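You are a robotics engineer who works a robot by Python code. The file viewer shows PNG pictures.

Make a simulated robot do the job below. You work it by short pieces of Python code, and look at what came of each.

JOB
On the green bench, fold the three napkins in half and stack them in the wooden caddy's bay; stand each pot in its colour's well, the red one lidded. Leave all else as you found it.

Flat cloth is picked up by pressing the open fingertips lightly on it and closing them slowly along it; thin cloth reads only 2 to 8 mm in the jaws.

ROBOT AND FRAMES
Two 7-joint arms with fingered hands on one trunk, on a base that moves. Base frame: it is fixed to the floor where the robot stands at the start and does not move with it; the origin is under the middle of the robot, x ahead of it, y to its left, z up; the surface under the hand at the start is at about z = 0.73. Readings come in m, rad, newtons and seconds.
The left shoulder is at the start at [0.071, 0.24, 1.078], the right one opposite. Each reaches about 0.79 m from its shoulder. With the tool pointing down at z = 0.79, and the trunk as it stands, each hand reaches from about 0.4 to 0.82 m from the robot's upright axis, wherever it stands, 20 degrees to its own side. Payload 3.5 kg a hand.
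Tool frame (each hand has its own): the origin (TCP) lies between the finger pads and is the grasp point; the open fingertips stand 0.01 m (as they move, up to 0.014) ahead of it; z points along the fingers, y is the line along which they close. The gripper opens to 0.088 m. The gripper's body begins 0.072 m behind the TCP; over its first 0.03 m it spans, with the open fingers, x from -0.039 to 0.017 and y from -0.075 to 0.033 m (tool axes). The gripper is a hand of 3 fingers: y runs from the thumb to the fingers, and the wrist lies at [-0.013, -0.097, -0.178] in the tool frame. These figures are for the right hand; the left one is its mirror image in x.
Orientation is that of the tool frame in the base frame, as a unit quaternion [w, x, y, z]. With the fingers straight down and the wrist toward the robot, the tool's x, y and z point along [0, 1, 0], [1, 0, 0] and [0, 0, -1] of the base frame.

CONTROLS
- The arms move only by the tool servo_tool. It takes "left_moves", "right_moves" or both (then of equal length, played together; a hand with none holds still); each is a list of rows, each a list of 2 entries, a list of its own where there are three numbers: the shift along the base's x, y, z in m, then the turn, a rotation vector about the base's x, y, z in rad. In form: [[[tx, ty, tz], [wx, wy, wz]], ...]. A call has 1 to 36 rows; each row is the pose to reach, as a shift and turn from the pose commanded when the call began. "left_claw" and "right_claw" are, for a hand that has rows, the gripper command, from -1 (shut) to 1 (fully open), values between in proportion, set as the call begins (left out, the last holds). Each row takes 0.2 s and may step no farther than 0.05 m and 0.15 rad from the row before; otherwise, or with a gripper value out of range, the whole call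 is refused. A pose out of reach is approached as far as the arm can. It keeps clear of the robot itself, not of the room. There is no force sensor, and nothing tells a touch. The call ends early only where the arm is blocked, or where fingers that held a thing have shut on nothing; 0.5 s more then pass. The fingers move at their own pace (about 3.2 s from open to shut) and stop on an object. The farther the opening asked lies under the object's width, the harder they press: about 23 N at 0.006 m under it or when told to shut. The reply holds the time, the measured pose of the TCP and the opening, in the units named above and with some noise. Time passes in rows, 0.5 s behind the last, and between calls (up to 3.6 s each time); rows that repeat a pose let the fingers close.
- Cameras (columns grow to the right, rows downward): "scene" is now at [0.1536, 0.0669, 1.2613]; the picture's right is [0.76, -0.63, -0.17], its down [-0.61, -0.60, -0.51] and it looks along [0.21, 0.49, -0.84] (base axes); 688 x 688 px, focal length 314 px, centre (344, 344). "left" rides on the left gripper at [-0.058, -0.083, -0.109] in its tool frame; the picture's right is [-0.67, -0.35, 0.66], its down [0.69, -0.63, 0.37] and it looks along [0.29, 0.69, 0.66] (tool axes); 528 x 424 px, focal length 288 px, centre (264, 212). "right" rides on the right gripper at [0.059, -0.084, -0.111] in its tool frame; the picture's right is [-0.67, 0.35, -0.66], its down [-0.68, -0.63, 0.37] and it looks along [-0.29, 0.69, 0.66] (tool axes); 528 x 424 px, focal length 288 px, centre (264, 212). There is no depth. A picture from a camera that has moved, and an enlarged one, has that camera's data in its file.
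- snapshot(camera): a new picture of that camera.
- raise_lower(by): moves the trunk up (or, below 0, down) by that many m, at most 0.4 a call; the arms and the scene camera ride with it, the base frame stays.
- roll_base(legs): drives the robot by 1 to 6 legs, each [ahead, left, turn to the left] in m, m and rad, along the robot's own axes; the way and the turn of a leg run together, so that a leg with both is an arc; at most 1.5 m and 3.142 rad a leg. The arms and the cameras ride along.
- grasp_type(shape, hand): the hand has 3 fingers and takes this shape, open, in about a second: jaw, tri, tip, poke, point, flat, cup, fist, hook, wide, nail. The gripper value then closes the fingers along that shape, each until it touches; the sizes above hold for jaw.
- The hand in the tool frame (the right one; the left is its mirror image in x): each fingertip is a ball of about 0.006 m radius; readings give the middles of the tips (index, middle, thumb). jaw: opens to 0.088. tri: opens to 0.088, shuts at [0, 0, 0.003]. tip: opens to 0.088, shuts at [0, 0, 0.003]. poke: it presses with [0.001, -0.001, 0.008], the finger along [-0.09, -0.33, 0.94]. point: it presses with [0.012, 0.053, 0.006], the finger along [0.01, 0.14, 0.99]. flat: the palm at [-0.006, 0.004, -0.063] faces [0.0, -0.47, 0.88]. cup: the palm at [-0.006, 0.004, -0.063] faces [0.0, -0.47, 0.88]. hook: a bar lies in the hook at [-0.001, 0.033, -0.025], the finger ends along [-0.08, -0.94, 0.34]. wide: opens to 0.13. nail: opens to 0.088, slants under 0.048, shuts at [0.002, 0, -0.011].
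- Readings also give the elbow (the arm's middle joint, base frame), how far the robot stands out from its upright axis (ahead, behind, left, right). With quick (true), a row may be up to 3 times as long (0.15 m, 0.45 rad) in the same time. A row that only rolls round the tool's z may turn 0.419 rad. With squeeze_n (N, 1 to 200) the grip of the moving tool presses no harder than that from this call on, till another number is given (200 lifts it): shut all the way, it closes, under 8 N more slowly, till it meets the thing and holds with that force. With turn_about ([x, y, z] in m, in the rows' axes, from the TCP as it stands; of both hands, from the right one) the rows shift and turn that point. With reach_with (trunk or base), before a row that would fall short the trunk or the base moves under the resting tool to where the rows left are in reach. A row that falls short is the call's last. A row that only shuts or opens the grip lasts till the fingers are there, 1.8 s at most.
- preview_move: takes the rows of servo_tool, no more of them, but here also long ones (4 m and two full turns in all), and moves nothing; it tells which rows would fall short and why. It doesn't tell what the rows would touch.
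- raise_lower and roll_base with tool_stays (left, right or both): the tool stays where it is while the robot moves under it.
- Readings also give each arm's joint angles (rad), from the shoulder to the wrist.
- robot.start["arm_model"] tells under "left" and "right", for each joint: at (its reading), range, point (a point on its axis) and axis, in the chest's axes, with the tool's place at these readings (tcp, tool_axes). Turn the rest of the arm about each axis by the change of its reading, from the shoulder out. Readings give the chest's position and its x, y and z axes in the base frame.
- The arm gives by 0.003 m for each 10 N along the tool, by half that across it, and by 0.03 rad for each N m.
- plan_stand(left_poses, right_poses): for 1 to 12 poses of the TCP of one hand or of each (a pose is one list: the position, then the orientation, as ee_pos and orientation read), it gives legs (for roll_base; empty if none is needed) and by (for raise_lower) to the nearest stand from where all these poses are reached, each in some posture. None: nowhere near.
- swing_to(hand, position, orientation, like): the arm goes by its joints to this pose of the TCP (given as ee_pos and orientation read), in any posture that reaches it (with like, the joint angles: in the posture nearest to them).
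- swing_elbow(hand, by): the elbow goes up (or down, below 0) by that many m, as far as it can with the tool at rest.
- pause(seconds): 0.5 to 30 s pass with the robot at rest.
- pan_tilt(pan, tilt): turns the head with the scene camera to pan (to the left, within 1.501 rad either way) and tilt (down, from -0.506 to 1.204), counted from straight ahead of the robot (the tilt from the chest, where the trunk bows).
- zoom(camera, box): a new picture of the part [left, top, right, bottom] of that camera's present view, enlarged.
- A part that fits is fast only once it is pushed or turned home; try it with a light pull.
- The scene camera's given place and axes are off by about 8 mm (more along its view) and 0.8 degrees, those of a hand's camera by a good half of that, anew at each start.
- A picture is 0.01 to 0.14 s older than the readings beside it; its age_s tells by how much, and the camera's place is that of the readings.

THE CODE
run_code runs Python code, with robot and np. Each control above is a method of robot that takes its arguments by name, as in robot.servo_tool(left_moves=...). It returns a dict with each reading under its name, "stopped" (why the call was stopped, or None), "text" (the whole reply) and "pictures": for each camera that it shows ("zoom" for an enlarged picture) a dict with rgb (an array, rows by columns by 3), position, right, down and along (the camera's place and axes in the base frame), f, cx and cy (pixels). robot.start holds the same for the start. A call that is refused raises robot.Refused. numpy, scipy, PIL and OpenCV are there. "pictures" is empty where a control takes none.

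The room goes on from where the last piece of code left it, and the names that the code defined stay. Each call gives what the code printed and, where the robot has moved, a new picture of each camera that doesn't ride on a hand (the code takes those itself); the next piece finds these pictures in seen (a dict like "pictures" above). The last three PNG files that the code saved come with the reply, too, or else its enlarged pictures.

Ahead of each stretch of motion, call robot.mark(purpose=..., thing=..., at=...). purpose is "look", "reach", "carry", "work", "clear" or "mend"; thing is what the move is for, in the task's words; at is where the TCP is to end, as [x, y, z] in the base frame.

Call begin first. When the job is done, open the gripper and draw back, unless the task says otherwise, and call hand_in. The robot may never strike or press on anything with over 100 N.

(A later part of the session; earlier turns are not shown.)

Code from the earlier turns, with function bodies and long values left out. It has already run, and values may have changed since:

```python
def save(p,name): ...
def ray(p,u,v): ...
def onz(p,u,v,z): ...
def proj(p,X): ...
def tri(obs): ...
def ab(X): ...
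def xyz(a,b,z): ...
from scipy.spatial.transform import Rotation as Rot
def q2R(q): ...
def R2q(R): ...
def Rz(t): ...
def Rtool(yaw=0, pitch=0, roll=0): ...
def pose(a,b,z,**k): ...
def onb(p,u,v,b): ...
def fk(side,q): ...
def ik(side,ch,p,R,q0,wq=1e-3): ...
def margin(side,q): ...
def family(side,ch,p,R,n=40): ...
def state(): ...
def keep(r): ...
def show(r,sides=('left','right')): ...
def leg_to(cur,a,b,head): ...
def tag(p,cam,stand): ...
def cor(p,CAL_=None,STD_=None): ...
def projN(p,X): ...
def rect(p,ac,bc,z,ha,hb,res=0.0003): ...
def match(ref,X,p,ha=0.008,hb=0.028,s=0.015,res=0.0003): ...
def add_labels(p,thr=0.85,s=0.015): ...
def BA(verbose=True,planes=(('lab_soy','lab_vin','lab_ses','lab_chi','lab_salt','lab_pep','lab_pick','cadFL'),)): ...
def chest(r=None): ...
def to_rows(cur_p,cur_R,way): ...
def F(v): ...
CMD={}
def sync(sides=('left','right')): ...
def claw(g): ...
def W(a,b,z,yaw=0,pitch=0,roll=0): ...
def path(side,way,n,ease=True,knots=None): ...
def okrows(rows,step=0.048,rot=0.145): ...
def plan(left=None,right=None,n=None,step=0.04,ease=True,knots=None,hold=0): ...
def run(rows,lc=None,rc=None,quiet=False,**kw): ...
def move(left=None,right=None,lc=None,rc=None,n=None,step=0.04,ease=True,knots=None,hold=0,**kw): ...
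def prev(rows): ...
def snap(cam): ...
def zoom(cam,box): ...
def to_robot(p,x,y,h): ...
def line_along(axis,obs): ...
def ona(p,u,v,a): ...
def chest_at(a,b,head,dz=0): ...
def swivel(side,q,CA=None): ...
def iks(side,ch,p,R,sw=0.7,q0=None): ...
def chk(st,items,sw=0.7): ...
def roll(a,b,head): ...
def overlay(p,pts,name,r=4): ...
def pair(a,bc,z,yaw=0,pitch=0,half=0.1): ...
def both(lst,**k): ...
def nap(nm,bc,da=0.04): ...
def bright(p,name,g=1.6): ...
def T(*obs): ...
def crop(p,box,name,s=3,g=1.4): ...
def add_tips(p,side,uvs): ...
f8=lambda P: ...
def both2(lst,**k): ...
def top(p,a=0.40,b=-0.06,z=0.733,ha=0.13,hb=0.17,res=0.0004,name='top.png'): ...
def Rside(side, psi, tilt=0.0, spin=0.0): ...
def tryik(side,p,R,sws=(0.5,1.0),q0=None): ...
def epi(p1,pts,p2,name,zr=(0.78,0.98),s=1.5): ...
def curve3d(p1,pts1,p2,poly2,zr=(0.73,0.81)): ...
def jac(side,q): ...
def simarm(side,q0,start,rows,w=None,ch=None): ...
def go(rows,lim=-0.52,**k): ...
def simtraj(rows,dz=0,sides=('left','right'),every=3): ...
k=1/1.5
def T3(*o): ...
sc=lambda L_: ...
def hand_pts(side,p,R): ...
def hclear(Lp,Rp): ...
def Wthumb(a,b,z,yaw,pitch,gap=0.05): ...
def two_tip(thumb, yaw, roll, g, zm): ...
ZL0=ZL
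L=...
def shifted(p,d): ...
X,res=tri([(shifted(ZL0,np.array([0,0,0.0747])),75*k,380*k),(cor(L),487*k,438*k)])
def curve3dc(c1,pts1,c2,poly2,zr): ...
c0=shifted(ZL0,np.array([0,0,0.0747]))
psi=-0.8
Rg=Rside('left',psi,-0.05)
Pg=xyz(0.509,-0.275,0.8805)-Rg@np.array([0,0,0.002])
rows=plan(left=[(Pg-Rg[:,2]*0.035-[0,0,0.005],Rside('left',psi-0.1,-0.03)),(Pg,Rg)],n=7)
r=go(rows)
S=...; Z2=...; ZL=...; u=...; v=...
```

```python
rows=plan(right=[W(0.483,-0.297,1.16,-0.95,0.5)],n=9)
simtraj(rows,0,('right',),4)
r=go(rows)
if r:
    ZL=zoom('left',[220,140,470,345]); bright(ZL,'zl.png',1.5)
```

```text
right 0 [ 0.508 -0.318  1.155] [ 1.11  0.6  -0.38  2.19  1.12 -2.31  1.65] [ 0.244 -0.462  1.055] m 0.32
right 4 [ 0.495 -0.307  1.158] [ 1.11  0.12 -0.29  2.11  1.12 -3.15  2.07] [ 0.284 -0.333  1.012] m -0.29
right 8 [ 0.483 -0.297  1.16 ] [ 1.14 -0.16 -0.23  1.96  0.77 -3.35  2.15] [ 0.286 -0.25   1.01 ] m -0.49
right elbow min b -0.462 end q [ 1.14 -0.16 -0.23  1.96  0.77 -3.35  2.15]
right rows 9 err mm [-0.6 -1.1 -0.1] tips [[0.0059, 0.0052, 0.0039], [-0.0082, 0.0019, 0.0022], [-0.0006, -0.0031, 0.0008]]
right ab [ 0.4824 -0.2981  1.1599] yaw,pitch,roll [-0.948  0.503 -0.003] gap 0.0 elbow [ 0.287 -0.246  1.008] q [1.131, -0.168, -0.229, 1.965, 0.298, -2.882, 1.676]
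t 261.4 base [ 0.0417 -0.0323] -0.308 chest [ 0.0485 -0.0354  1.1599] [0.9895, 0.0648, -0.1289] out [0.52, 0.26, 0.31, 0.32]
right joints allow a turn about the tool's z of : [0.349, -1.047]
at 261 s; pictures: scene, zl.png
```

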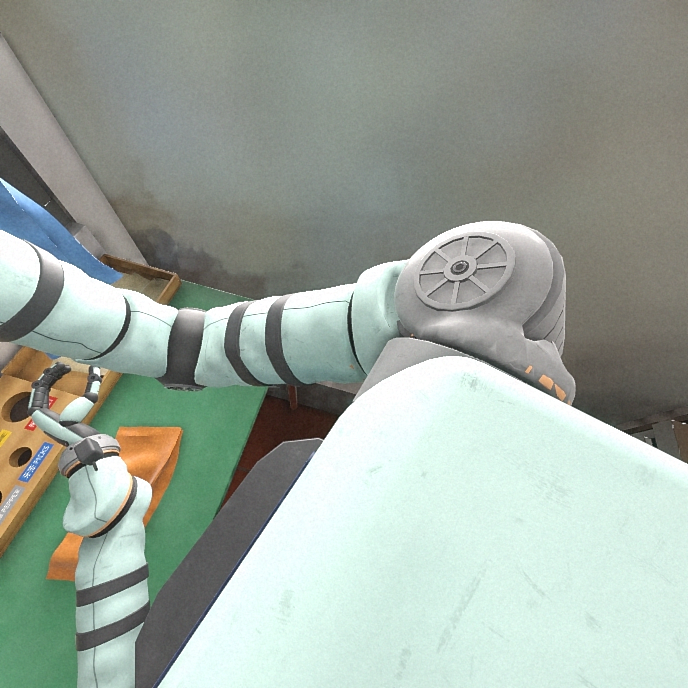

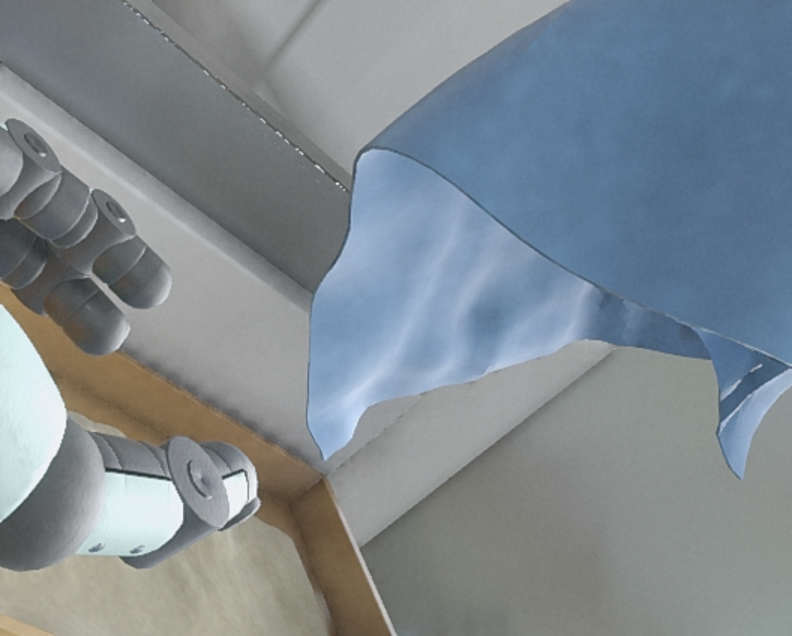

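```python
ZL=zoom('left',[220,140,470,345]); bright(ZL,'zl.png',1.5)
for z in (0.867,0.871,0.875): print(np.round(ab(onz(cor(ZL),326*k,460*k,z)),4))
print(np.array(proj(cor(ZL),xyz(0.509,-0.2635,0.871))[:2])*1.5)
```

```text
[ 0.5089 -0.2745  0.867 ]
[ 0.5008 -0.2659  0.871 ]
[ 0.4928 -0.2573  0.875 ]
[306.8236 427.7354]
at 262 s; pictures: zl.png
```

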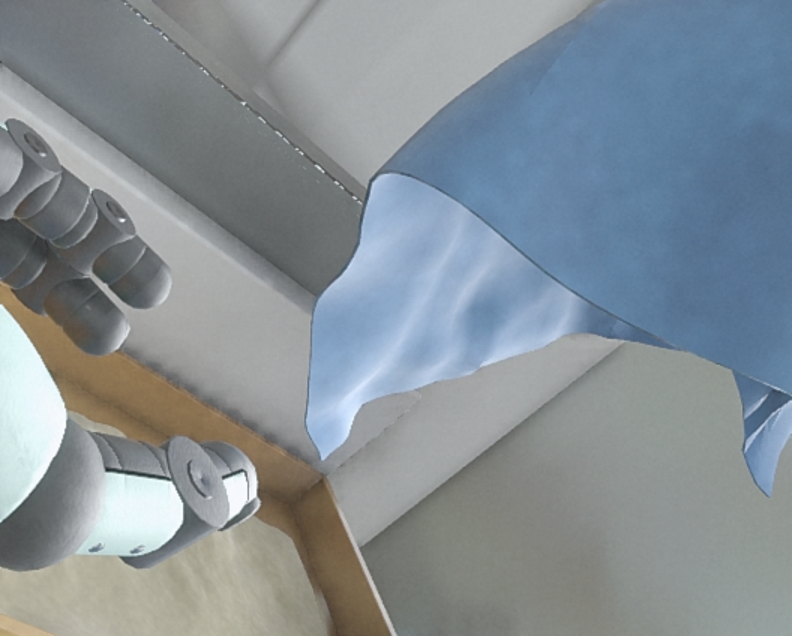

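```python
ZL1=zoom('left',[220,140,470,345]); bright(ZL1,'zl1.png',1.5)
Rg=Rside('left',-1.35,0.1);Pg=xyz(0.5025,-0.261,0.884)
rows=plan(left=[(Pg,Rg)],n=5)
simtraj(rows,0,('left',),3)
r=go(rows)
if r:
    ZL=zoom('left',[190,160,410,340]); bright(ZL,'zl.png',1.5)
```

```text
left 0 [ 0.496 -0.222  0.874] [ 0.2   0.08 -0.65  1.7  -0.99 -0.45  2.86] [0.202 0.169 0.857] m 0.14
left 3 [ 0.501 -0.254  0.882] [ 0.33  0.08 -0.7   1.66 -0.74 -0.57  2.71] [0.236 0.154 0.864] m 0.29
left 4 [ 0.502 -0.261  0.884] [ 0.35  0.08 -0.71  1.65 -0.69 -0.6   2.69] [0.243 0.15  0.866] m 0.31
left rows 5 err mm [ 0.1  0.4 -0.1] tips [[-0.0054, 0.0224, 0.0032], [0.009, 0.022, 0.0033], [0.0006, -0.0229, 0.0021]]
left ab [ 0.5026 -0.2606  0.8839] yaw,pitch,roll [ 0.225  0.001 -1.466] gap 0.0319 elbow [0.24  0.148 0.865] q [0.346, 0.066, -0.702, 1.653, -0.693, -0.593, 2.665]
t 263.4 base [ 0.0417 -0.0323] -0.308 chest [ 0.0486 -0.0357  1.1599] [0.9895, 0.0648, -0.1291] out [0.55, 0.26, 0.31, 0.32]
left joints allow a turn about the tool's z of : [0.175, -1.047]
at 263 s; pictures: scene, zl1.png, zl.png
```

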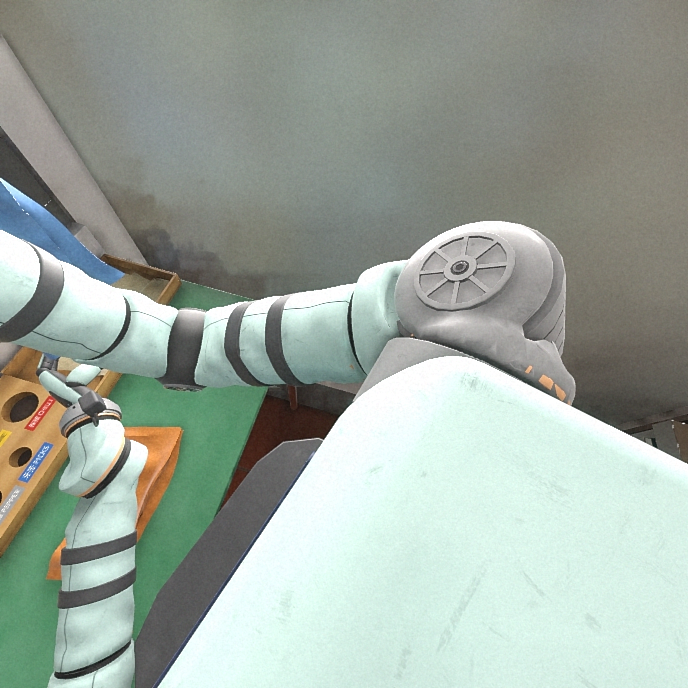

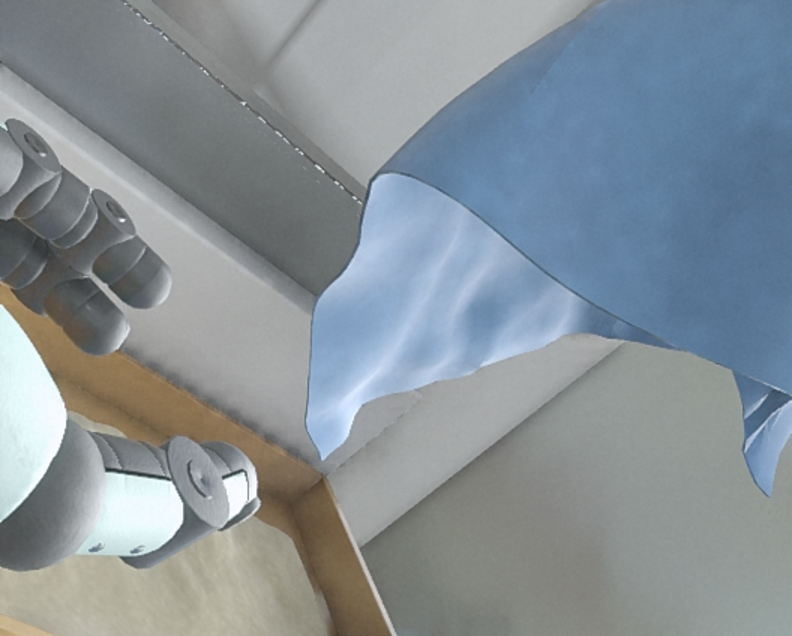

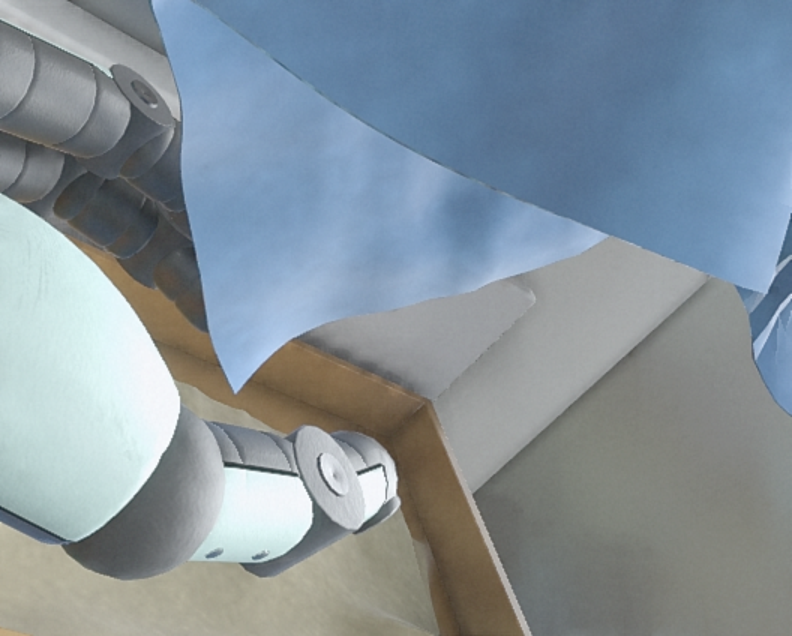

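```python
ZL=zoom('left',[190,160,410,340]); bright(ZL,'zl.png',1.5)
X=T3((ZL1,323,461),(ZL,236,393))
P_,R_=CMD['left'];print('tool',np.round(R_.T@(X-P_),4))
```

```text
[ 0.4956 -0.2577  0.8748] 8.4
tool [ 0.0096 -0.006  -0.0038]
at 264 s; pictures: zl.png
```

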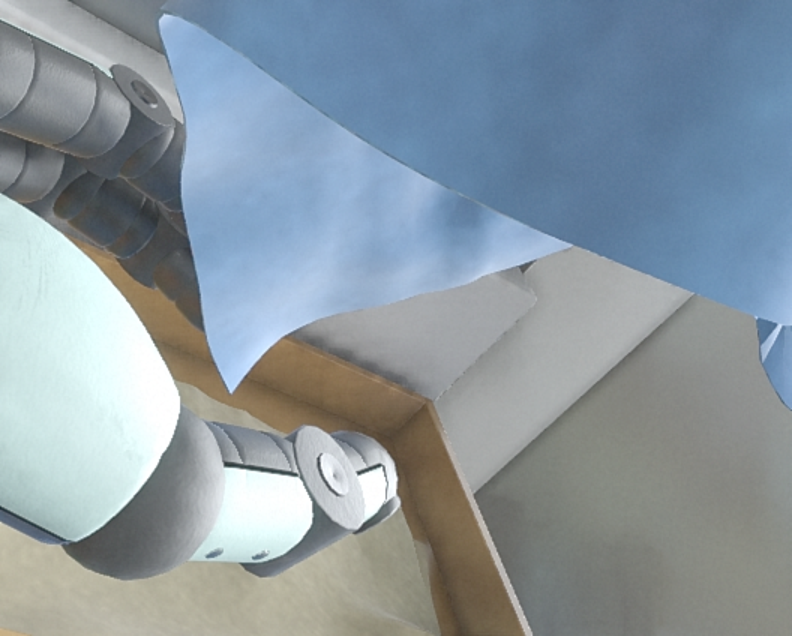

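```python
d=F(-R_[:,2]*0.003+np.array([0,0,0.003])-R_[:,1]*0.002)
r=run({'left':[[d,[0,0,0]]]*3},lc=-1,quiet=True)
print(r['left_finger_gap'],r['left_fingertips'],r['time_s'])
if r['left_finger_gap']>0.004:
    r=run({'left':[[[0,0,0],[0,0,0]]]*1},quiet=True);print(r['left_finger_gap'])
ZL=zoom('left',[190,160,410,340]); bright(ZL,'zl.png',1.5)
```

```text
left joints allow a turn about the tool's z of : [0.175, -1.047]
0.0117 [[-0.005, 0.0123, 0.0035], [0.0091, 0.0088, 0.0039], [-0.0011, -0.0126, 0.0033]] 264.8
left joints allow a turn about the tool's z of : [0.175, -1.047]
0.0
at 266 s; pictures: scene, zl.png
```

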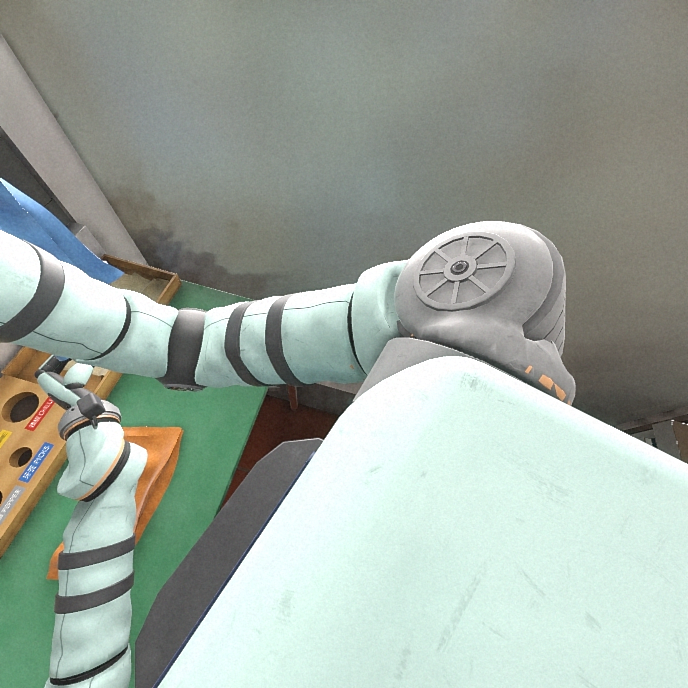

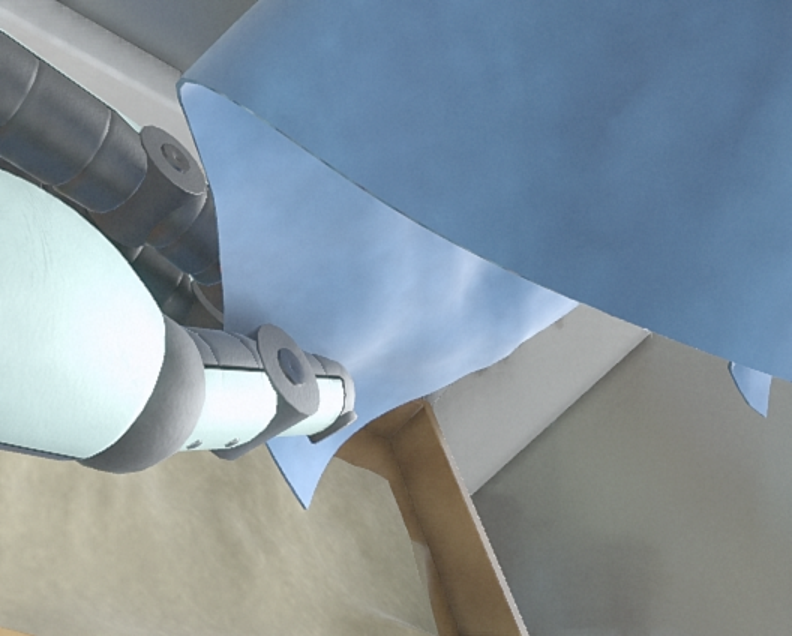

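```python
def rows_clear(rows):
    out=[]
    n=len(next(iter(rows.values())))
    for i in range(n):
        ps={}
        for s in ('left','right'):
            if s in rows: x=rows[s][i];ps[s]=(CMD[s][0]+x[0],Rot.from_rotvec(x[1]).as_matrix()@CMD[s][1])
            else: ps[s]=CMD[s]
        out.append((float(hclear(ps['left'],ps['right'])[0]),round(float(np.linalg.norm(ps['left'][0]-ps['right'][0])),3)))
    return out
Ll=[(xyz(0.50,-0.235,0.95),Rside('left',-1.2,0.5)),W(0.50,-0.22,1.09,-0.2,0.5)]
Rr=[W(0.48,-0.385,1.11,-0.6,0.5),W(0.47,-0.41,1.0,-0.1,0.5)]
rows=plan(left=Ll,right=Rr,n=14,knots=[0,0.45,1])
print(rows_clear(rows));simtraj(rows,0,('left','right'),4);prev(rows)
```

```text
[(0.206, 0.273), (0.199, 0.269), (0.192, 0.264), (0.179, 0.258), (0.16, 0.251), (0.141, 0.244), (0.121, 0.236), (0.102, 0.228), (0.085, 0.218), (0.068, 0.207), (0.052, 0.198), (0.041, 0.191), (0.036, 0.186), (0.038, 0.185), (0.045, 0.187), (0.056, 0.192), (0.067, 0.198), (0.077, 0.206), (0.086, 0.212)]
left 0 [ 0.5   -0.257  0.89 ] [ 0.35  0.09 -0.72  1.7  -0.61 -0.67  2.65] [0.242 0.153 0.866] m 0.36
left 4 [ 0.5   -0.246  0.912] [ 0.37  0.05 -0.7   1.85 -0.28 -1.04  2.46] [0.243 0.14  0.868] m 0.45
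left 8 [ 0.5   -0.234  0.953] [ 0.45 -0.05 -0.64  1.98 -0.06 -1.48  2.23] [0.252 0.104 0.877] m 0.35
left 12 [ 0.5   -0.226  1.011] [ 0.64 -0.16 -0.58  2.02  0.09 -1.92  1.9 ] [0.282 0.054 0.907] m 0.25
left 16 [ 0.5   -0.221  1.07 ] [ 0.88 -0.23 -0.52  1.95  0.2  -2.26  1.56] [0.313 0.007 0.953] m 0.17
left 18 [ 0.5  -0.22  1.09] [ 0.97 -0.24 -0.51  1.92  0.24 -2.35  1.44] [ 0.324 -0.004  0.97 ] m 0.17
right 0 [ 0.483 -0.304  1.158] [ 1.12 -0.14 -0.22  1.99  0.33 -2.87  1.66] [ 0.285 -0.255  1.005] m -0.01
right 4 [ 0.483 -0.349  1.14 ] [ 1.02  0.03 -0.17  2.12  0.51 -2.74  1.53] [ 0.27  -0.311  0.985] m 0.12
right 8 [ 0.48  -0.386  1.108] [ 0.87  0.26 -0.12  2.24  0.73 -2.48  1.39] [ 0.228 -0.383  0.961] m 0.27
right 12 [ 0.473 -0.403  1.062] [ 0.66  0.49 -0.08  2.3   0.83 -2.04  1.18] [ 0.157 -0.444  0.943] m 0.22
right 16 [ 0.47  -0.41   1.016] [ 0.48  0.59 -0.05  2.26  0.86 -1.62  0.9 ] [ 0.097 -0.466  0.932] m 0.25
right 18 [ 0.47 -0.41  1.  ] [ 0.43  0.61 -0.05  2.24  0.87 -1.49  0.8 ] [ 0.081 -0.469  0.93 ] m 0.28
every row is in reach
left fingertips at the last pose, as now bent (base frame): [[0.552, -0.025, 1.088], [0.543, -0.012, 1.086], [0.544, -0.021, 1.086]]
right fingertips at the last pose, as now bent (base frame): [[0.592, -0.203, 0.999], [0.592, -0.217, 0.999], [0.585, -0.211, 0.998]]
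at 268 s; pictures: scene
```

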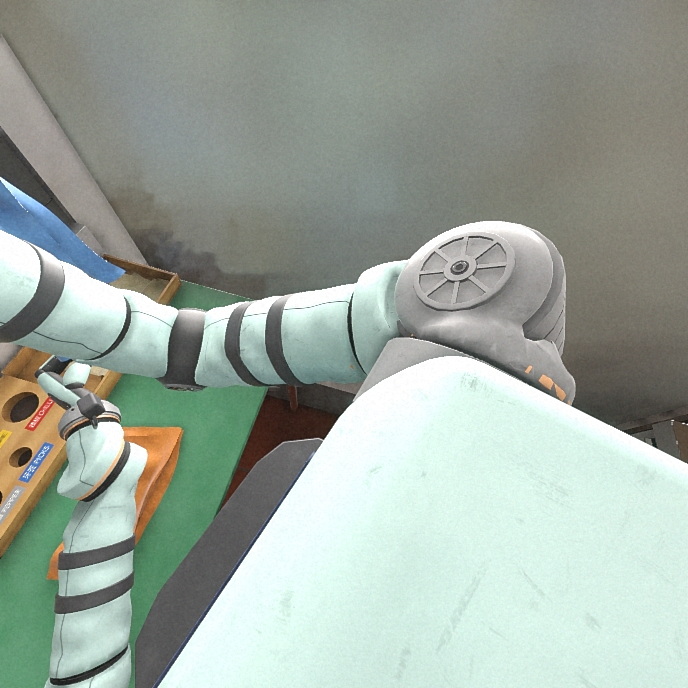

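```python
robot.mark(purpose='mend',thing='blue napkin',at=F(xyz(0.50,-0.24,1.11)))
r=go(rows,quiet=True)
if r:
    for psi in (0.6,0.9,1.2):
        rows=plan(left=[W(0.50,-0.24,1.11,-0.2,0.5)],right=[W(0.46,-0.425,0.975,0.0,0.6),(xyz(0.46,-0.375,0.90),Rside('right',psi,0.25))],n=12) if False else {'left':path('left',[W(0.50,-0.24,1.11,-0.2,0.5)],16),'right':path('right',[W(0.46,-0.425,0.975,0.0,0.6),(xyz(0.46,-0.375,0.90),Rside('right',psi,0.25))],16)}
        print(psi,okrows(rows['right'],0.048));simtraj(rows,0,('right',),5)
    L=snap('left'); bright(L,'l.png',1.3)
    R=snap('right'); bright(R,'r.png',1.3)
```

```text
right elbow min b -0.469 end q [ 0.43  0.61 -0.05  2.24  0.87 -1.49  0.8 ]
left joints allow a turn about the tool's z of : [3.665, -0.349]
right joints allow a turn about the tool's z of : [1.571, -4.887]
0.6 False
right 0 [ 0.465 -0.417  0.989] [ 0.36  0.63 -0.02  2.23  0.86 -1.32  0.67] [ 0.058 -0.471  0.925] m 0.29
right 5 [ 0.453 -0.421  0.941] [ 0.16  0.58  0.02  2.14  0.9  -0.89  0.43] [ 0.003 -0.448  0.904] m 0.37
right 10 [ 0.451 -0.404  0.907] [ 0.05  0.37  0.06  2.04  0.99 -0.67  0.54] [-0.016 -0.385  0.873] m 0.47
right 15 [ 0.46  -0.375  0.9  ] [ 0.03 -0.05  0.16  2.06  0.84 -0.83  1.02] [ 0.012 -0.268  0.853] m 0.35
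0.9 False
right 0 [ 0.466 -0.417  0.99 ] [ 0.36  0.63 -0.02  2.23  0.86 -1.33  0.68] [ 0.059 -0.471  0.925] m 0.29
right 5 [ 0.454 -0.421  0.942] [ 0.16  0.59  0.02  2.14  0.9  -0.9   0.43] [ 0.004 -0.451  0.906] m 0.37
right 10 [ 0.451 -0.404  0.908] [ 0.08  0.51  0.02  2.    1.16 -0.68  0.5 ] [-0.015 -0.424  0.891] m 0.51
right 15 [ 0.46  -0.375  0.9  ] [ 0.09  0.39  0.03  1.92  1.31 -0.74  0.92] [-0.003 -0.394  0.876] m 0.59
1.2 False
right 0 [ 0.466 -0.417  0.99 ] [ 0.36  0.63 -0.02  2.23  0.86 -1.33  0.68] [ 0.06  -0.471  0.925] m 0.29
right 5 [ 0.454 -0.421  0.942] [ 0.17  0.6   0.02  2.14  0.91 -0.91  0.43] [ 0.004 -0.453  0.908] m 0.38
right 10 [ 0.451 -0.404  0.908] [ 0.12  0.63 -0.02  1.95  1.35 -0.7   0.41] [-0.01  -0.456  0.91 ] m 0.56
right 15 [ 0.46  -0.375  0.9  ] [ 0.22  0.63 -0.09  1.71  1.93 -0.83  0.55] [ 0.019 -0.462  0.914] m 0.8
at 273 s; pictures: scene, l.png, r.png
```

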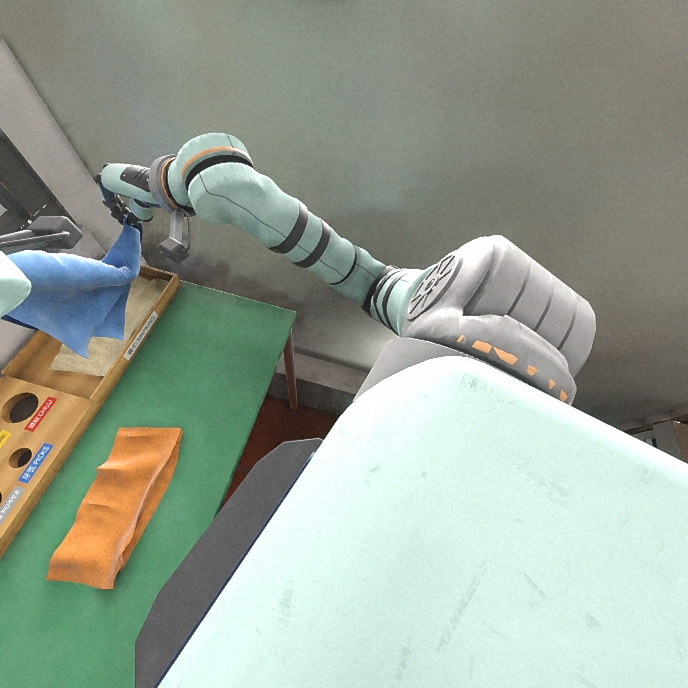

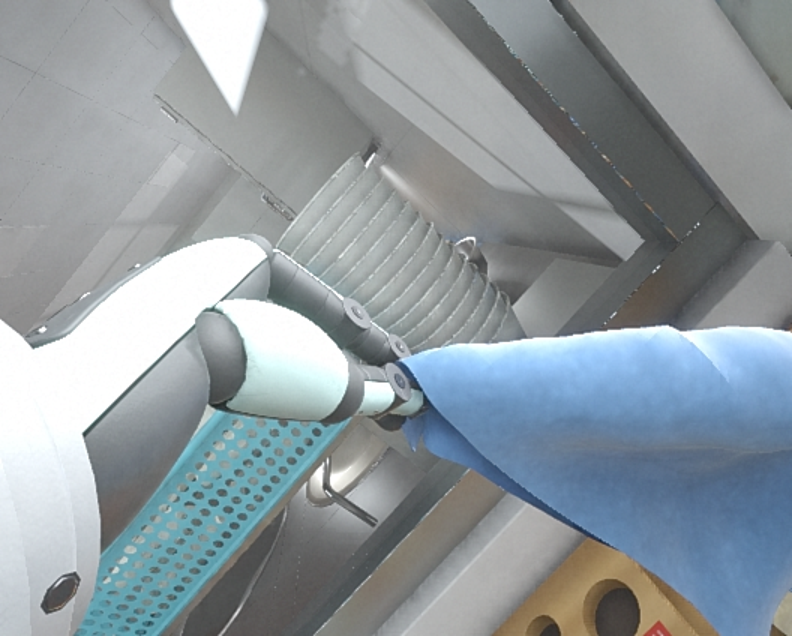

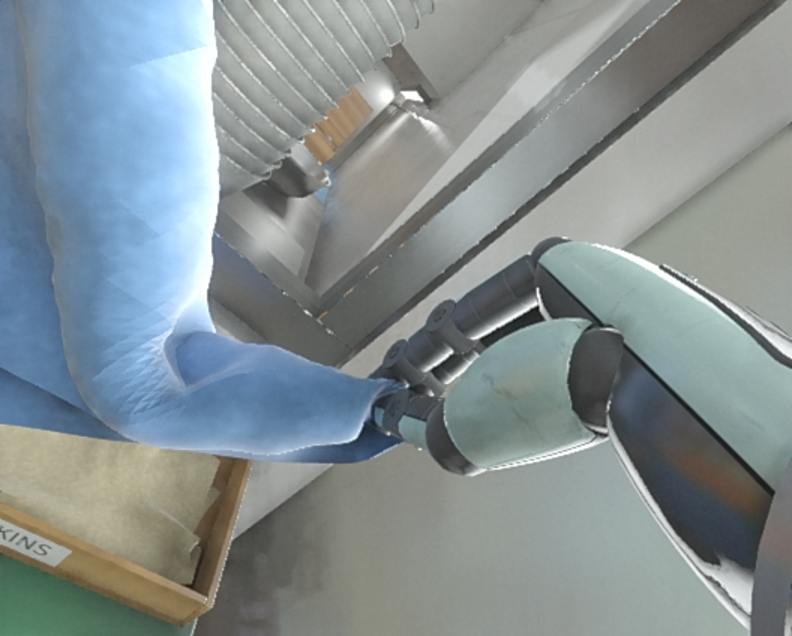

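```python
robot.mark(purpose='reach',thing='blue napkin corner',at=F(xyz(0.46,-0.37,0.90)))
rows=plan(left=[W(0.50,-0.24,1.11,-0.2,0.5)],right=[(xyz(0.455,-0.375,0.905),Rside('right',1.0,0.4))],ease=False,step=0.048)
rows={s:[[[0,0,0],[0,0,0]]]*2+v for s,v in rows.items()}
print(len(rows['right']));simtraj(rows,0,('right',),4)
r=go(rows,rc=claw(0.032))
if r:
    S=snap('scene');u,v=proj(cor(S),xyz(0.50,-0.25,0.9))[:2]
    Zs=zoom('scene',[max(0,u-90),v-90,max(0,u-90)+180,v+90]);bright(Zs,'z.png',1.3)
    L=snap('left'); bright(L,'l.png',1.3)
    R=snap('right'); bright(R,'r.png',1.3)
```

```text
11
right 0 [ 0.47 -0.41  1.  ] [ 0.44  0.61 -0.05  2.24  0.87 -1.5   0.8 ] [ 0.083 -0.469  0.929] m 0.28
right 4 [ 0.465 -0.398  0.968] [ 0.34  0.52  0.04  2.17  1.   -1.38  0.9 ] [ 0.061 -0.444  0.906] m 0.34
right 8 [ 0.458 -0.383  0.926] [ 0.21  0.39  0.12  2.04  1.22 -1.18  0.95] [ 0.031 -0.405  0.881] m 0.48
right 10 [ 0.455 -0.375  0.905] [ 0.15  0.32  0.14  1.95  1.35 -1.1   0.94] [ 0.02  -0.384  0.872] m 0.56
right elbow min b -0.469 end q [ 0.15  0.32  0.14  1.95  1.35 -1.1   0.94]
left rows 11 err mm [-0.1  0.3 -0.7] tips [[-0.0049, 0.0042, 0.0041], [0.0096, -0.0034, 0.0022], [-0.0004, -0.0021, 0.0029]]
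right rows 11 err mm [-0.9 -1.4  0. ] tips [[0.0052, 0.022, 0.003], [-0.0091, 0.0223, 0.0026], [-0.0002, -0.0232, 0.0022]]
left ab [ 0.4999 -0.2397  1.1093] yaw,pitch,roll [-0.199  0.499  0.002] gap 0.0 elbow [0.389 0.012 1.027] q [1.211, -0.031, -0.644, 1.847, 0.791, -2.667, 1.976]
right ab [ 0.4541 -0.3764  0.905 ] yaw,pitch,roll [-0.578  0.     1.17 ] gap 0.033 elbow [ 0.018 -0.386  0.874] q [0.148, 0.346, 0.122, 1.953, 1.342, -1.063, 0.949]
t 276.2 base [ 0.0417 -0.0323] -0.308 chest [ 0.0478 -0.0373  1.1603] [0.9896, 0.065, -0.1285] out [0.55, 0.26, 0.31, 0.4]
left joints allow a turn about the tool's z of : [3.491, -0.349]
right joints allow a turn about the tool's z of : [2.269, -2.094]
at 277 s; pictures: scene, z.png, l.png, r.png
```

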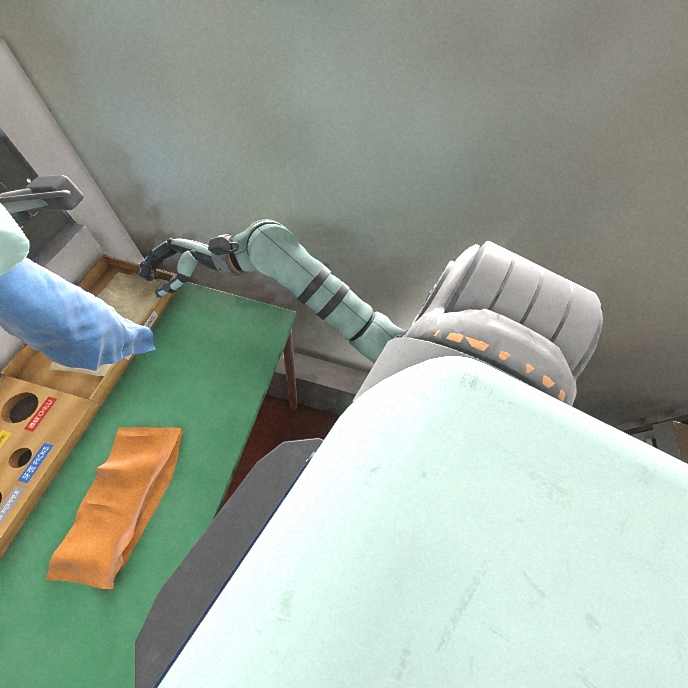

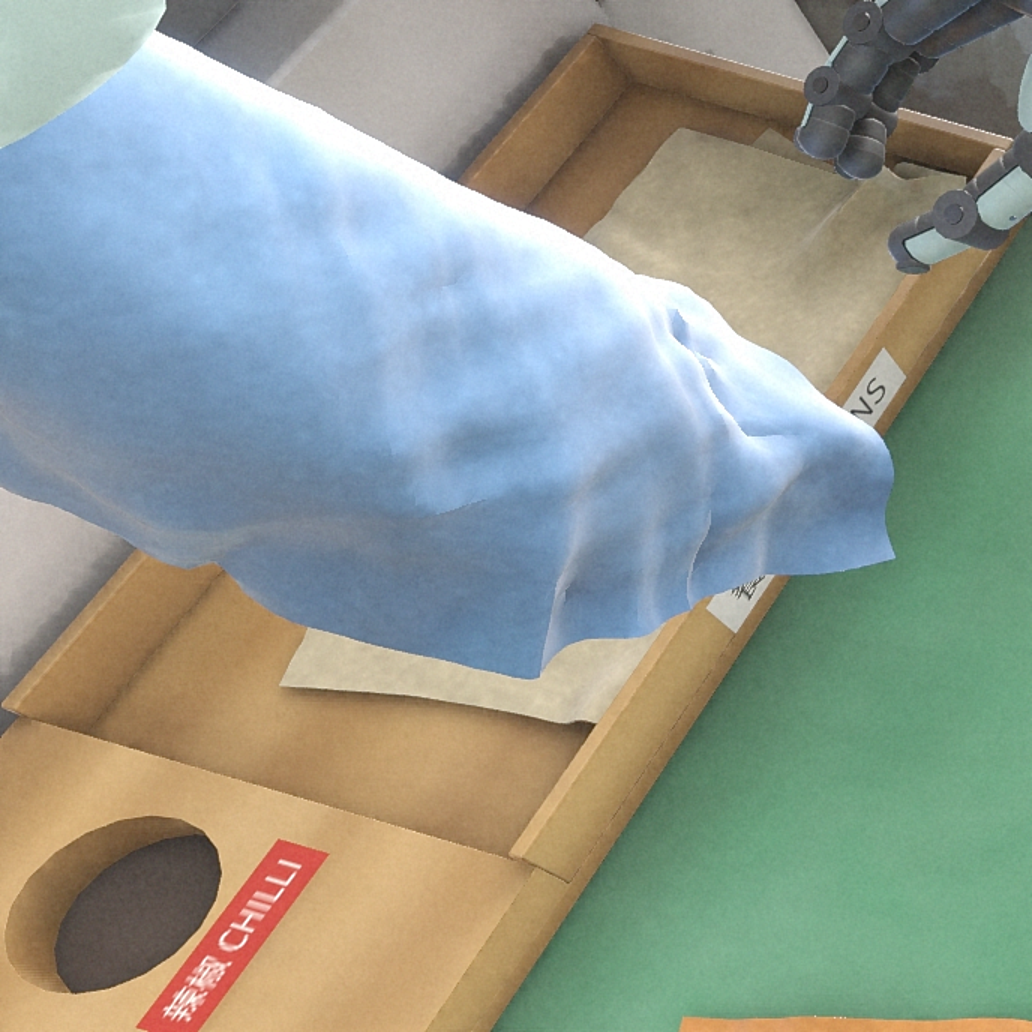

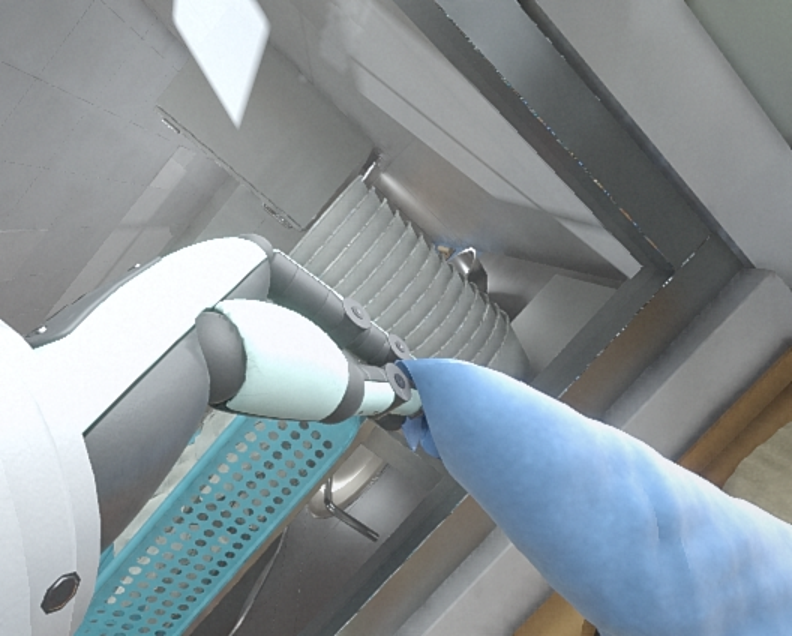

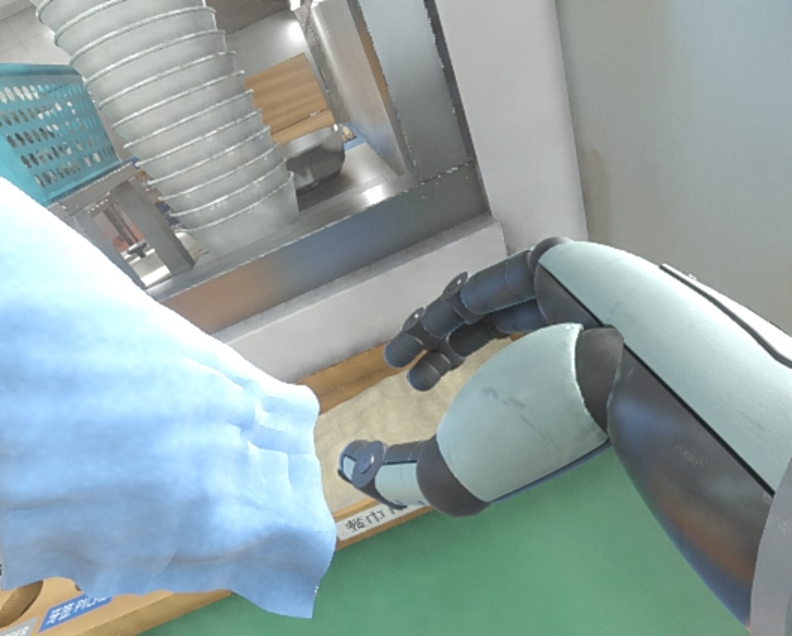

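```python
S=snap('scene');u,v=proj(cor(S),xyz(0.50,-0.25,0.9))[:2]
Zs=zoom('scene',[max(0,u-90),v-90,max(0,u-90)+180,v+90]);bright(Zs,'z.png',1.0)
R=snap('right'); bright(R,'r.png',1.0)
print(ab(np.array(R['position'])))
```

```text
[ 0.3401 -0.396   1.0028]
at 280 s; pictures: z.png, r.png
```

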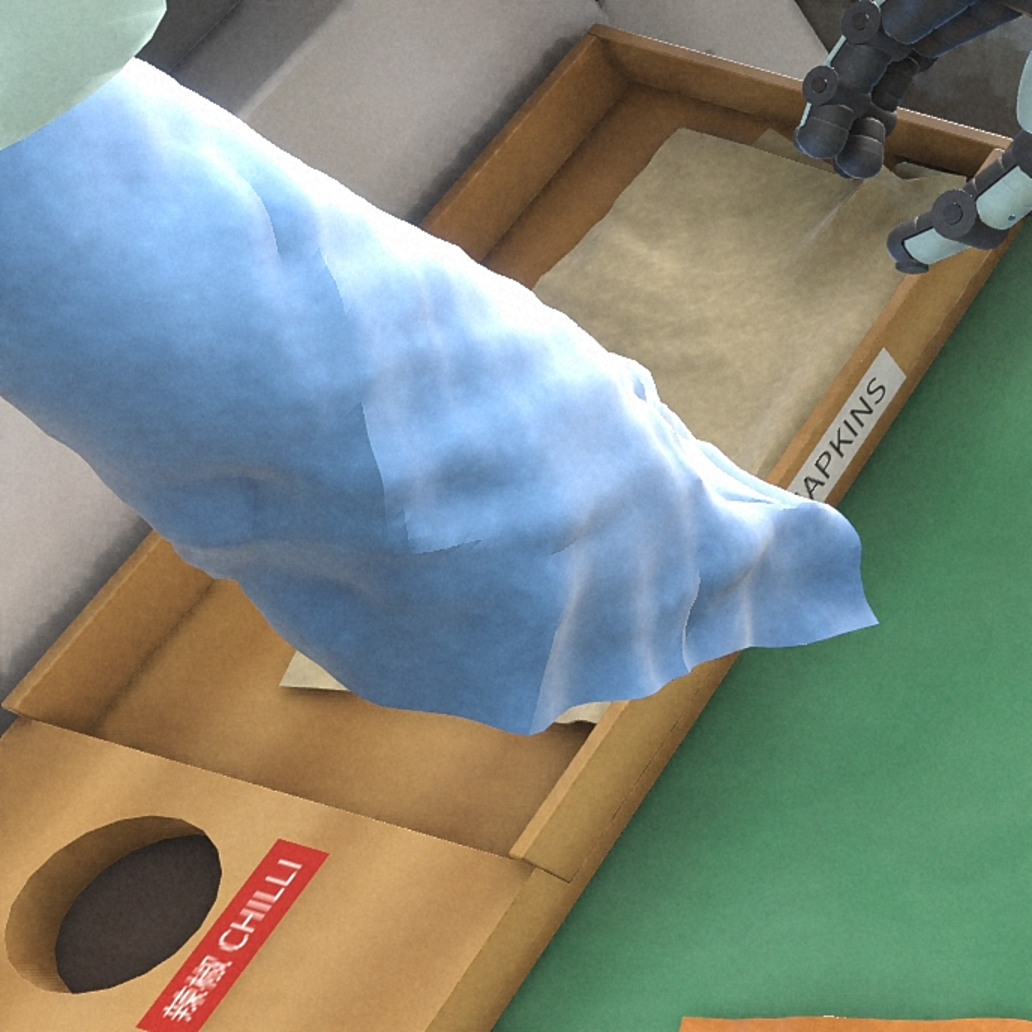

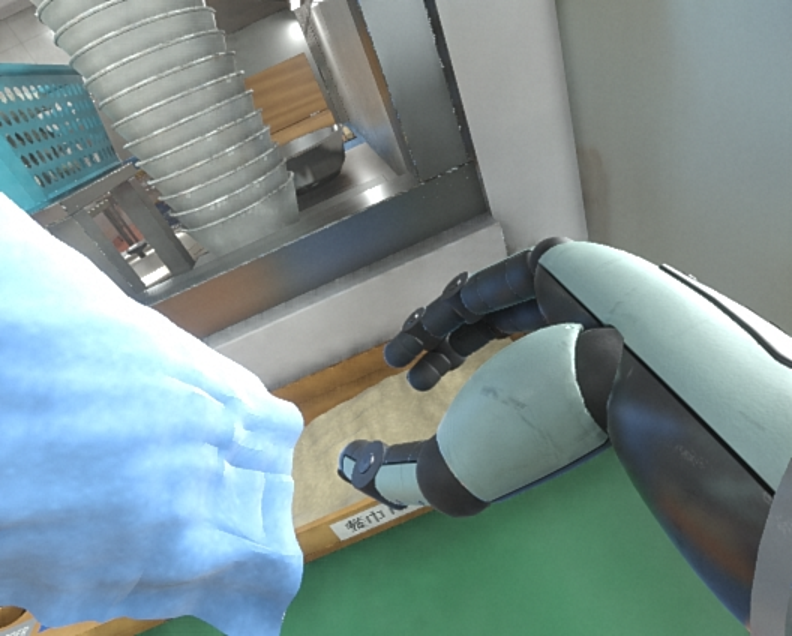

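```python
def onsph(c,u,v,C,rad):
    o,d=ray(c,u,v);d=d/np.linalg.norm(d);b_=(C-o)@d;disc=b_**2-((C-o)@(C-o)-rad**2)
    return o+d*(b_+np.sqrt(max(disc,0)))
Pl=CMD['left'][0]
for uv,rad in [((530,735),0.224),((878,623),0.315),((690,670),0.24),((350,690),0.18),((230,580),0.15)]:
    print(uv,np.round(ab(onsph(cor(Zs),uv[0]*k,uv[1]*k,Pl,rad)),3))
ch=chest()
for (a,b,z) in [(0.50,-0.24,1.11),(0.50,-0.12,1.11),(0.55,-0.12,1.11)]:
  for yaw in (0.6,1.0,1.4):
    for pit in (0.2,0.5):
        rows=plan(left=[W(a,b,z,yaw,pit)],ease=False,step=0.048)
        pv=robot.preview_move(left_moves=rows['left'])['text'].split('\n')[0]
        print((a,b,z),yaw,pit,len(rows['left']),pv[:150])
```

```text
(530, 735) [ 0.451 -0.206  0.894]
(878, 623) [ 0.448 -0.284  0.803]
(690, 670) [ 0.437 -0.236  0.878]
(350, 690) [ 0.456 -0.196  0.941]
(230, 580) [ 0.471 -0.205  0.967]
(0.5, -0.24, 1.11) 0.6 0.2 6 every row is in reach
(0.5, -0.24, 1.11) 0.6 0.5 6 left hand would fall short: row 5, 6 (row 5: the arm would meet the robot's body; short by 0.0 m and 0.175 rad; the last pose is in reach with the tru
(0.5, -0.24, 1.11) 1.0 0.2 9 left hand would fall short: row 6, 7, 8, 9 (row 6: the arm would meet the robot's body; short by 0.0 m and 0.14 rad; no clear posture reaches the last
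(0.5, -0.24, 1.11) 1.0 0.5 9 left hand would fall short: row 5, 6, 7, 8, 9 (row 5: the arm would meet the robot's body; short by 0.0 m and 0.175 rad; no clear posture reaches the 
(0.5, -0.24, 1.11) 1.4 0.2 12 left hand would fall short: row 5, 6, 7, 8, 9, 10, 11, 12 (row 5: the arm would meet the robot's body; short by 0.0 m and 0.07 rad; no clear posture r
(0.5, -0.24, 1.11) 1.4 0.5 12 left hand would fall short: row 5, 6, 7, 8, 9, 10, 11, 12 (row 5: the arm would meet the robot's body; short by 0.0 m and 0.175 rad; no clear posture 
(0.5, -0.12, 1.11) 0.6 0.2 6 every row is in reach
(0.5, -0.12, 1.11) 0.6 0.5 6 every row is in reach
(0.5, -0.12, 1.11) 1.0 0.2 9 every row is in reach
(0.5, -0.12, 1.11) 1.0 0.5 9 left hand would fall short: row 6, 7, 8, 9 (row 6: the arm would meet the robot's body; short by 0.007 m and 0.07 rad; another posture of the arm reac
(0.5, -0.12, 1.11) 1.4 0.2 12 left hand would fall short: row 8, 9, 10, 11, 12 (row 8: the arm would meet the robot's body; short by 0.009 m and 0.122 rad; another posture of the a
(0.5, -0.12, 1.11) 1.4 0.5 12 left hand would fall short: row 6, 7, 8, 9, 10, 11, 12 (row 6: the arm would meet the robot's body; short by 0.012 m and 0.157 rad; no clear posture r
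(0.55, -0.12, 1.11) 0.6 0.2 6 every row is in reach
(0.55, -0.12, 1.11) 0.6 0.5 6 every row is in reach
(0.55, -0.12, 1.11) 1.0 0.2 9 every row is in reach
(0.55, -0.12, 1.11) 1.0 0.5 9 left hand would fall short: row 7, 8, 9 (row 7: the arm would meet the robot's body; short by 0.01 m and 0.087 rad; another posture of the arm reaches
(0.55, -0.12, 1.11) 1.4 0.2 12 left hand would fall short: row 8, 9, 10, 11, 12 (row 8: the arm would meet the robot's body; short by 0.005 m and 0.052 rad; another posture of the a
(0.55, -0.12, 1.11) 1.4 0.5 12 left hand would fall short: row 6, 7, 8, 9, 10, 11, 12 (row 6: the arm would meet the robot's body; short by 0.011 m and 0.14 rad; no clear posture re
at 280 s; pictures: scene
```

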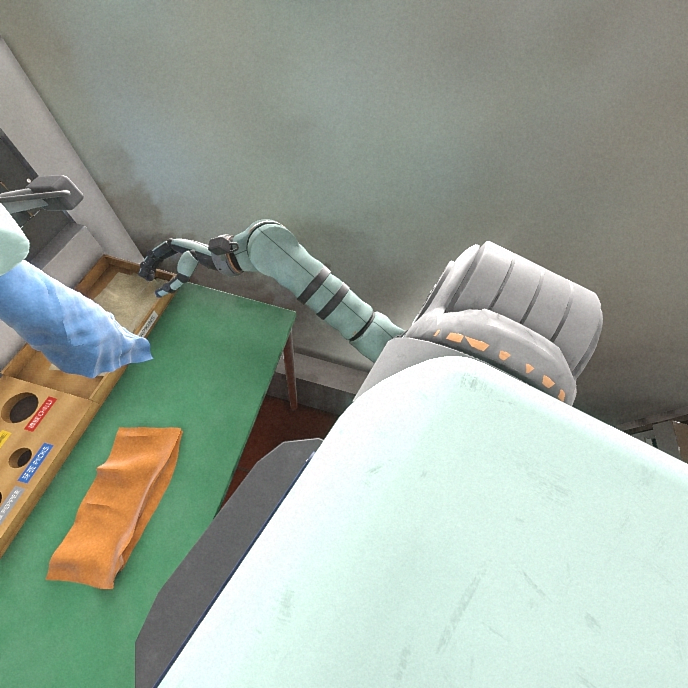

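```python
for (a,b) in [(0.476,-0.151),(0.50,-0.22),(0.55,-0.27)]:
  for psi in (0.2,-0.2,-0.6):
    for tilt in (0.2,0.6,1.0):
        rows=plan(right=[(xyz(a,b,0.895),Rside('right',psi,tilt))],ease=False,step=0.048)
        pv=robot.preview_move(right_moves=rows['right'])['text'].split('\n')[0]
        print((a,b),psi,tilt,len(rows['right']),'OK' if 'every row' in pv else pv[28:170])
```

```text
(0.476, -0.151) 0.2 0.2 6 OK
(0.476, -0.151) 0.2 0.6 6  row 6 (row 6: the arm would meet the other arm; short by 0.006 m and 0.017 rad; the last pose is in reach with the trunk moved by 0.05 m; wit
(0.476, -0.151) 0.2 1.0 7  row 7 (row 7: the arm would meet the other arm; short by 0.027 m and 0.122 rad; the last pose is in reach with the trunk moved by 0.05 m; wit
(0.476, -0.151) -0.2 0.2 9  row 8, 9 (row 8: the arm would meet the robot's body; short by 0.012 m and 0.07 rad; the last pose is in reach with the trunk moved by 0.05 m
(0.476, -0.151) -0.2 0.6 9  row 8, 9 (row 8: the arm would meet the robot's body; short by 0.005 m and 0.017 rad; the last pose is in reach with the trunk moved by 0.05 
(0.476, -0.151) -0.2 1.0 10  row 8, 9, 10 (row 8: the arm would meet the other arm; short by 0.007 m and 0.035 rad; the last pose is in reach with the trunk moved by 0.1 
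(0.476, -0.151) -0.6 0.2 12  row 9, 10, 11, 12 (row 9: the arm would meet the robot's body; short by 0.013 m and 0.087 rad; no clear posture reaches the last pose from he
(0.476, -0.151) -0.6 0.6 12  row 9, 10, 11, 12 (row 9: the arm would meet the robot's body; short by 0.008 m and 0.052 rad; no clear posture reaches the last pose from he
(0.476, -0.151) -0.6 1.0 12  row 9, 10, 11, 12 (row 9: the arm would meet the other arm; short by 0.013 m and 0.105 rad; the last pose is in reach with the trunk moved by
(0.5, -0.22) 0.2 0.2 6 OK
(0.5, -0.22) 0.2 0.6 6 OK
(0.5, -0.22) 0.2 1.0 7 OK
(0.5, -0.22) -0.2 0.2 9  row 9 (row 9: the arm would meet the robot's body; short by 0.016 m and 0.122 rad; another posture of the arm reaches the last pose; with rea
(0.5, -0.22) -0.2 0.6 9  row 9 (row 9: the arm would meet the robot's body; short by 0.004 m and 0.035 rad; another posture of the arm reaches the last pose; with rea
(0.5, -0.22) -0.2 1.0 10  row 9, 10 (row 9: the arm would meet the other arm; short by 0.003 m and 0.017 rad; the last pose is in reach with the trunk moved by 0.05 m;
(0.5, -0.22) -0.6 0.2 12  row 10, 11, 12 (row 10: the arm would meet the robot's body; short by 0.016 m and 0.157 rad; another posture of the arm reaches the last pose
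(0.5, -0.22) -0.6 0.6 12  row 10, 11, 12 (row 10: the arm would meet the robot's body; short by 0.009 m and 0.087 rad; the last pose is in reach with the trunk moved b
(0.5, -0.22) -0.6 1.0 12  row 10, 11, 12 (row 10: the arm would meet the robot's body; short by 0.01 m and 0.105 rad; another posture of the arm reaches the last pose;
(0.55, -0.27) 0.2 0.2 6 OK
(0.55, -0.27) 0.2 0.6 6 OK
(0.55, -0.27) 0.2 1.0 7 OK
(0.55, -0.27) -0.2 0.2 9  row 9 (row 9: the arm would meet the robot's body; short by 0.01 m and 0.087 rad; another posture of the arm reaches the last pose; with reac
(0.55, -0.27) -0.2 0.6 9 OK
(0.55, -0.27) -0.2 1.0 10 OK
(0.55, -0.27) -0.6 0.2 12  row 10, 11, 12 (row 10: the arm would meet the robot's body; short by 0.011 m and 0.122 rad; another posture of the arm reaches the last pose
(0.55, -0.27) -0.6 0.6 12  row 11, 12 (row 11: the arm would meet the robot's body; short by 0.012 m and 0.14 rad; another posture of the arm reaches the last pose; wit
(0.55, -0.27) -0.6 1.0 12  row 11, 12 (row 11: the arm would meet the robot's body; short by 0.011 m and 0.14 rad; another posture of the arm reaches the last pose; wit
at 280 s; pictures: scene
```

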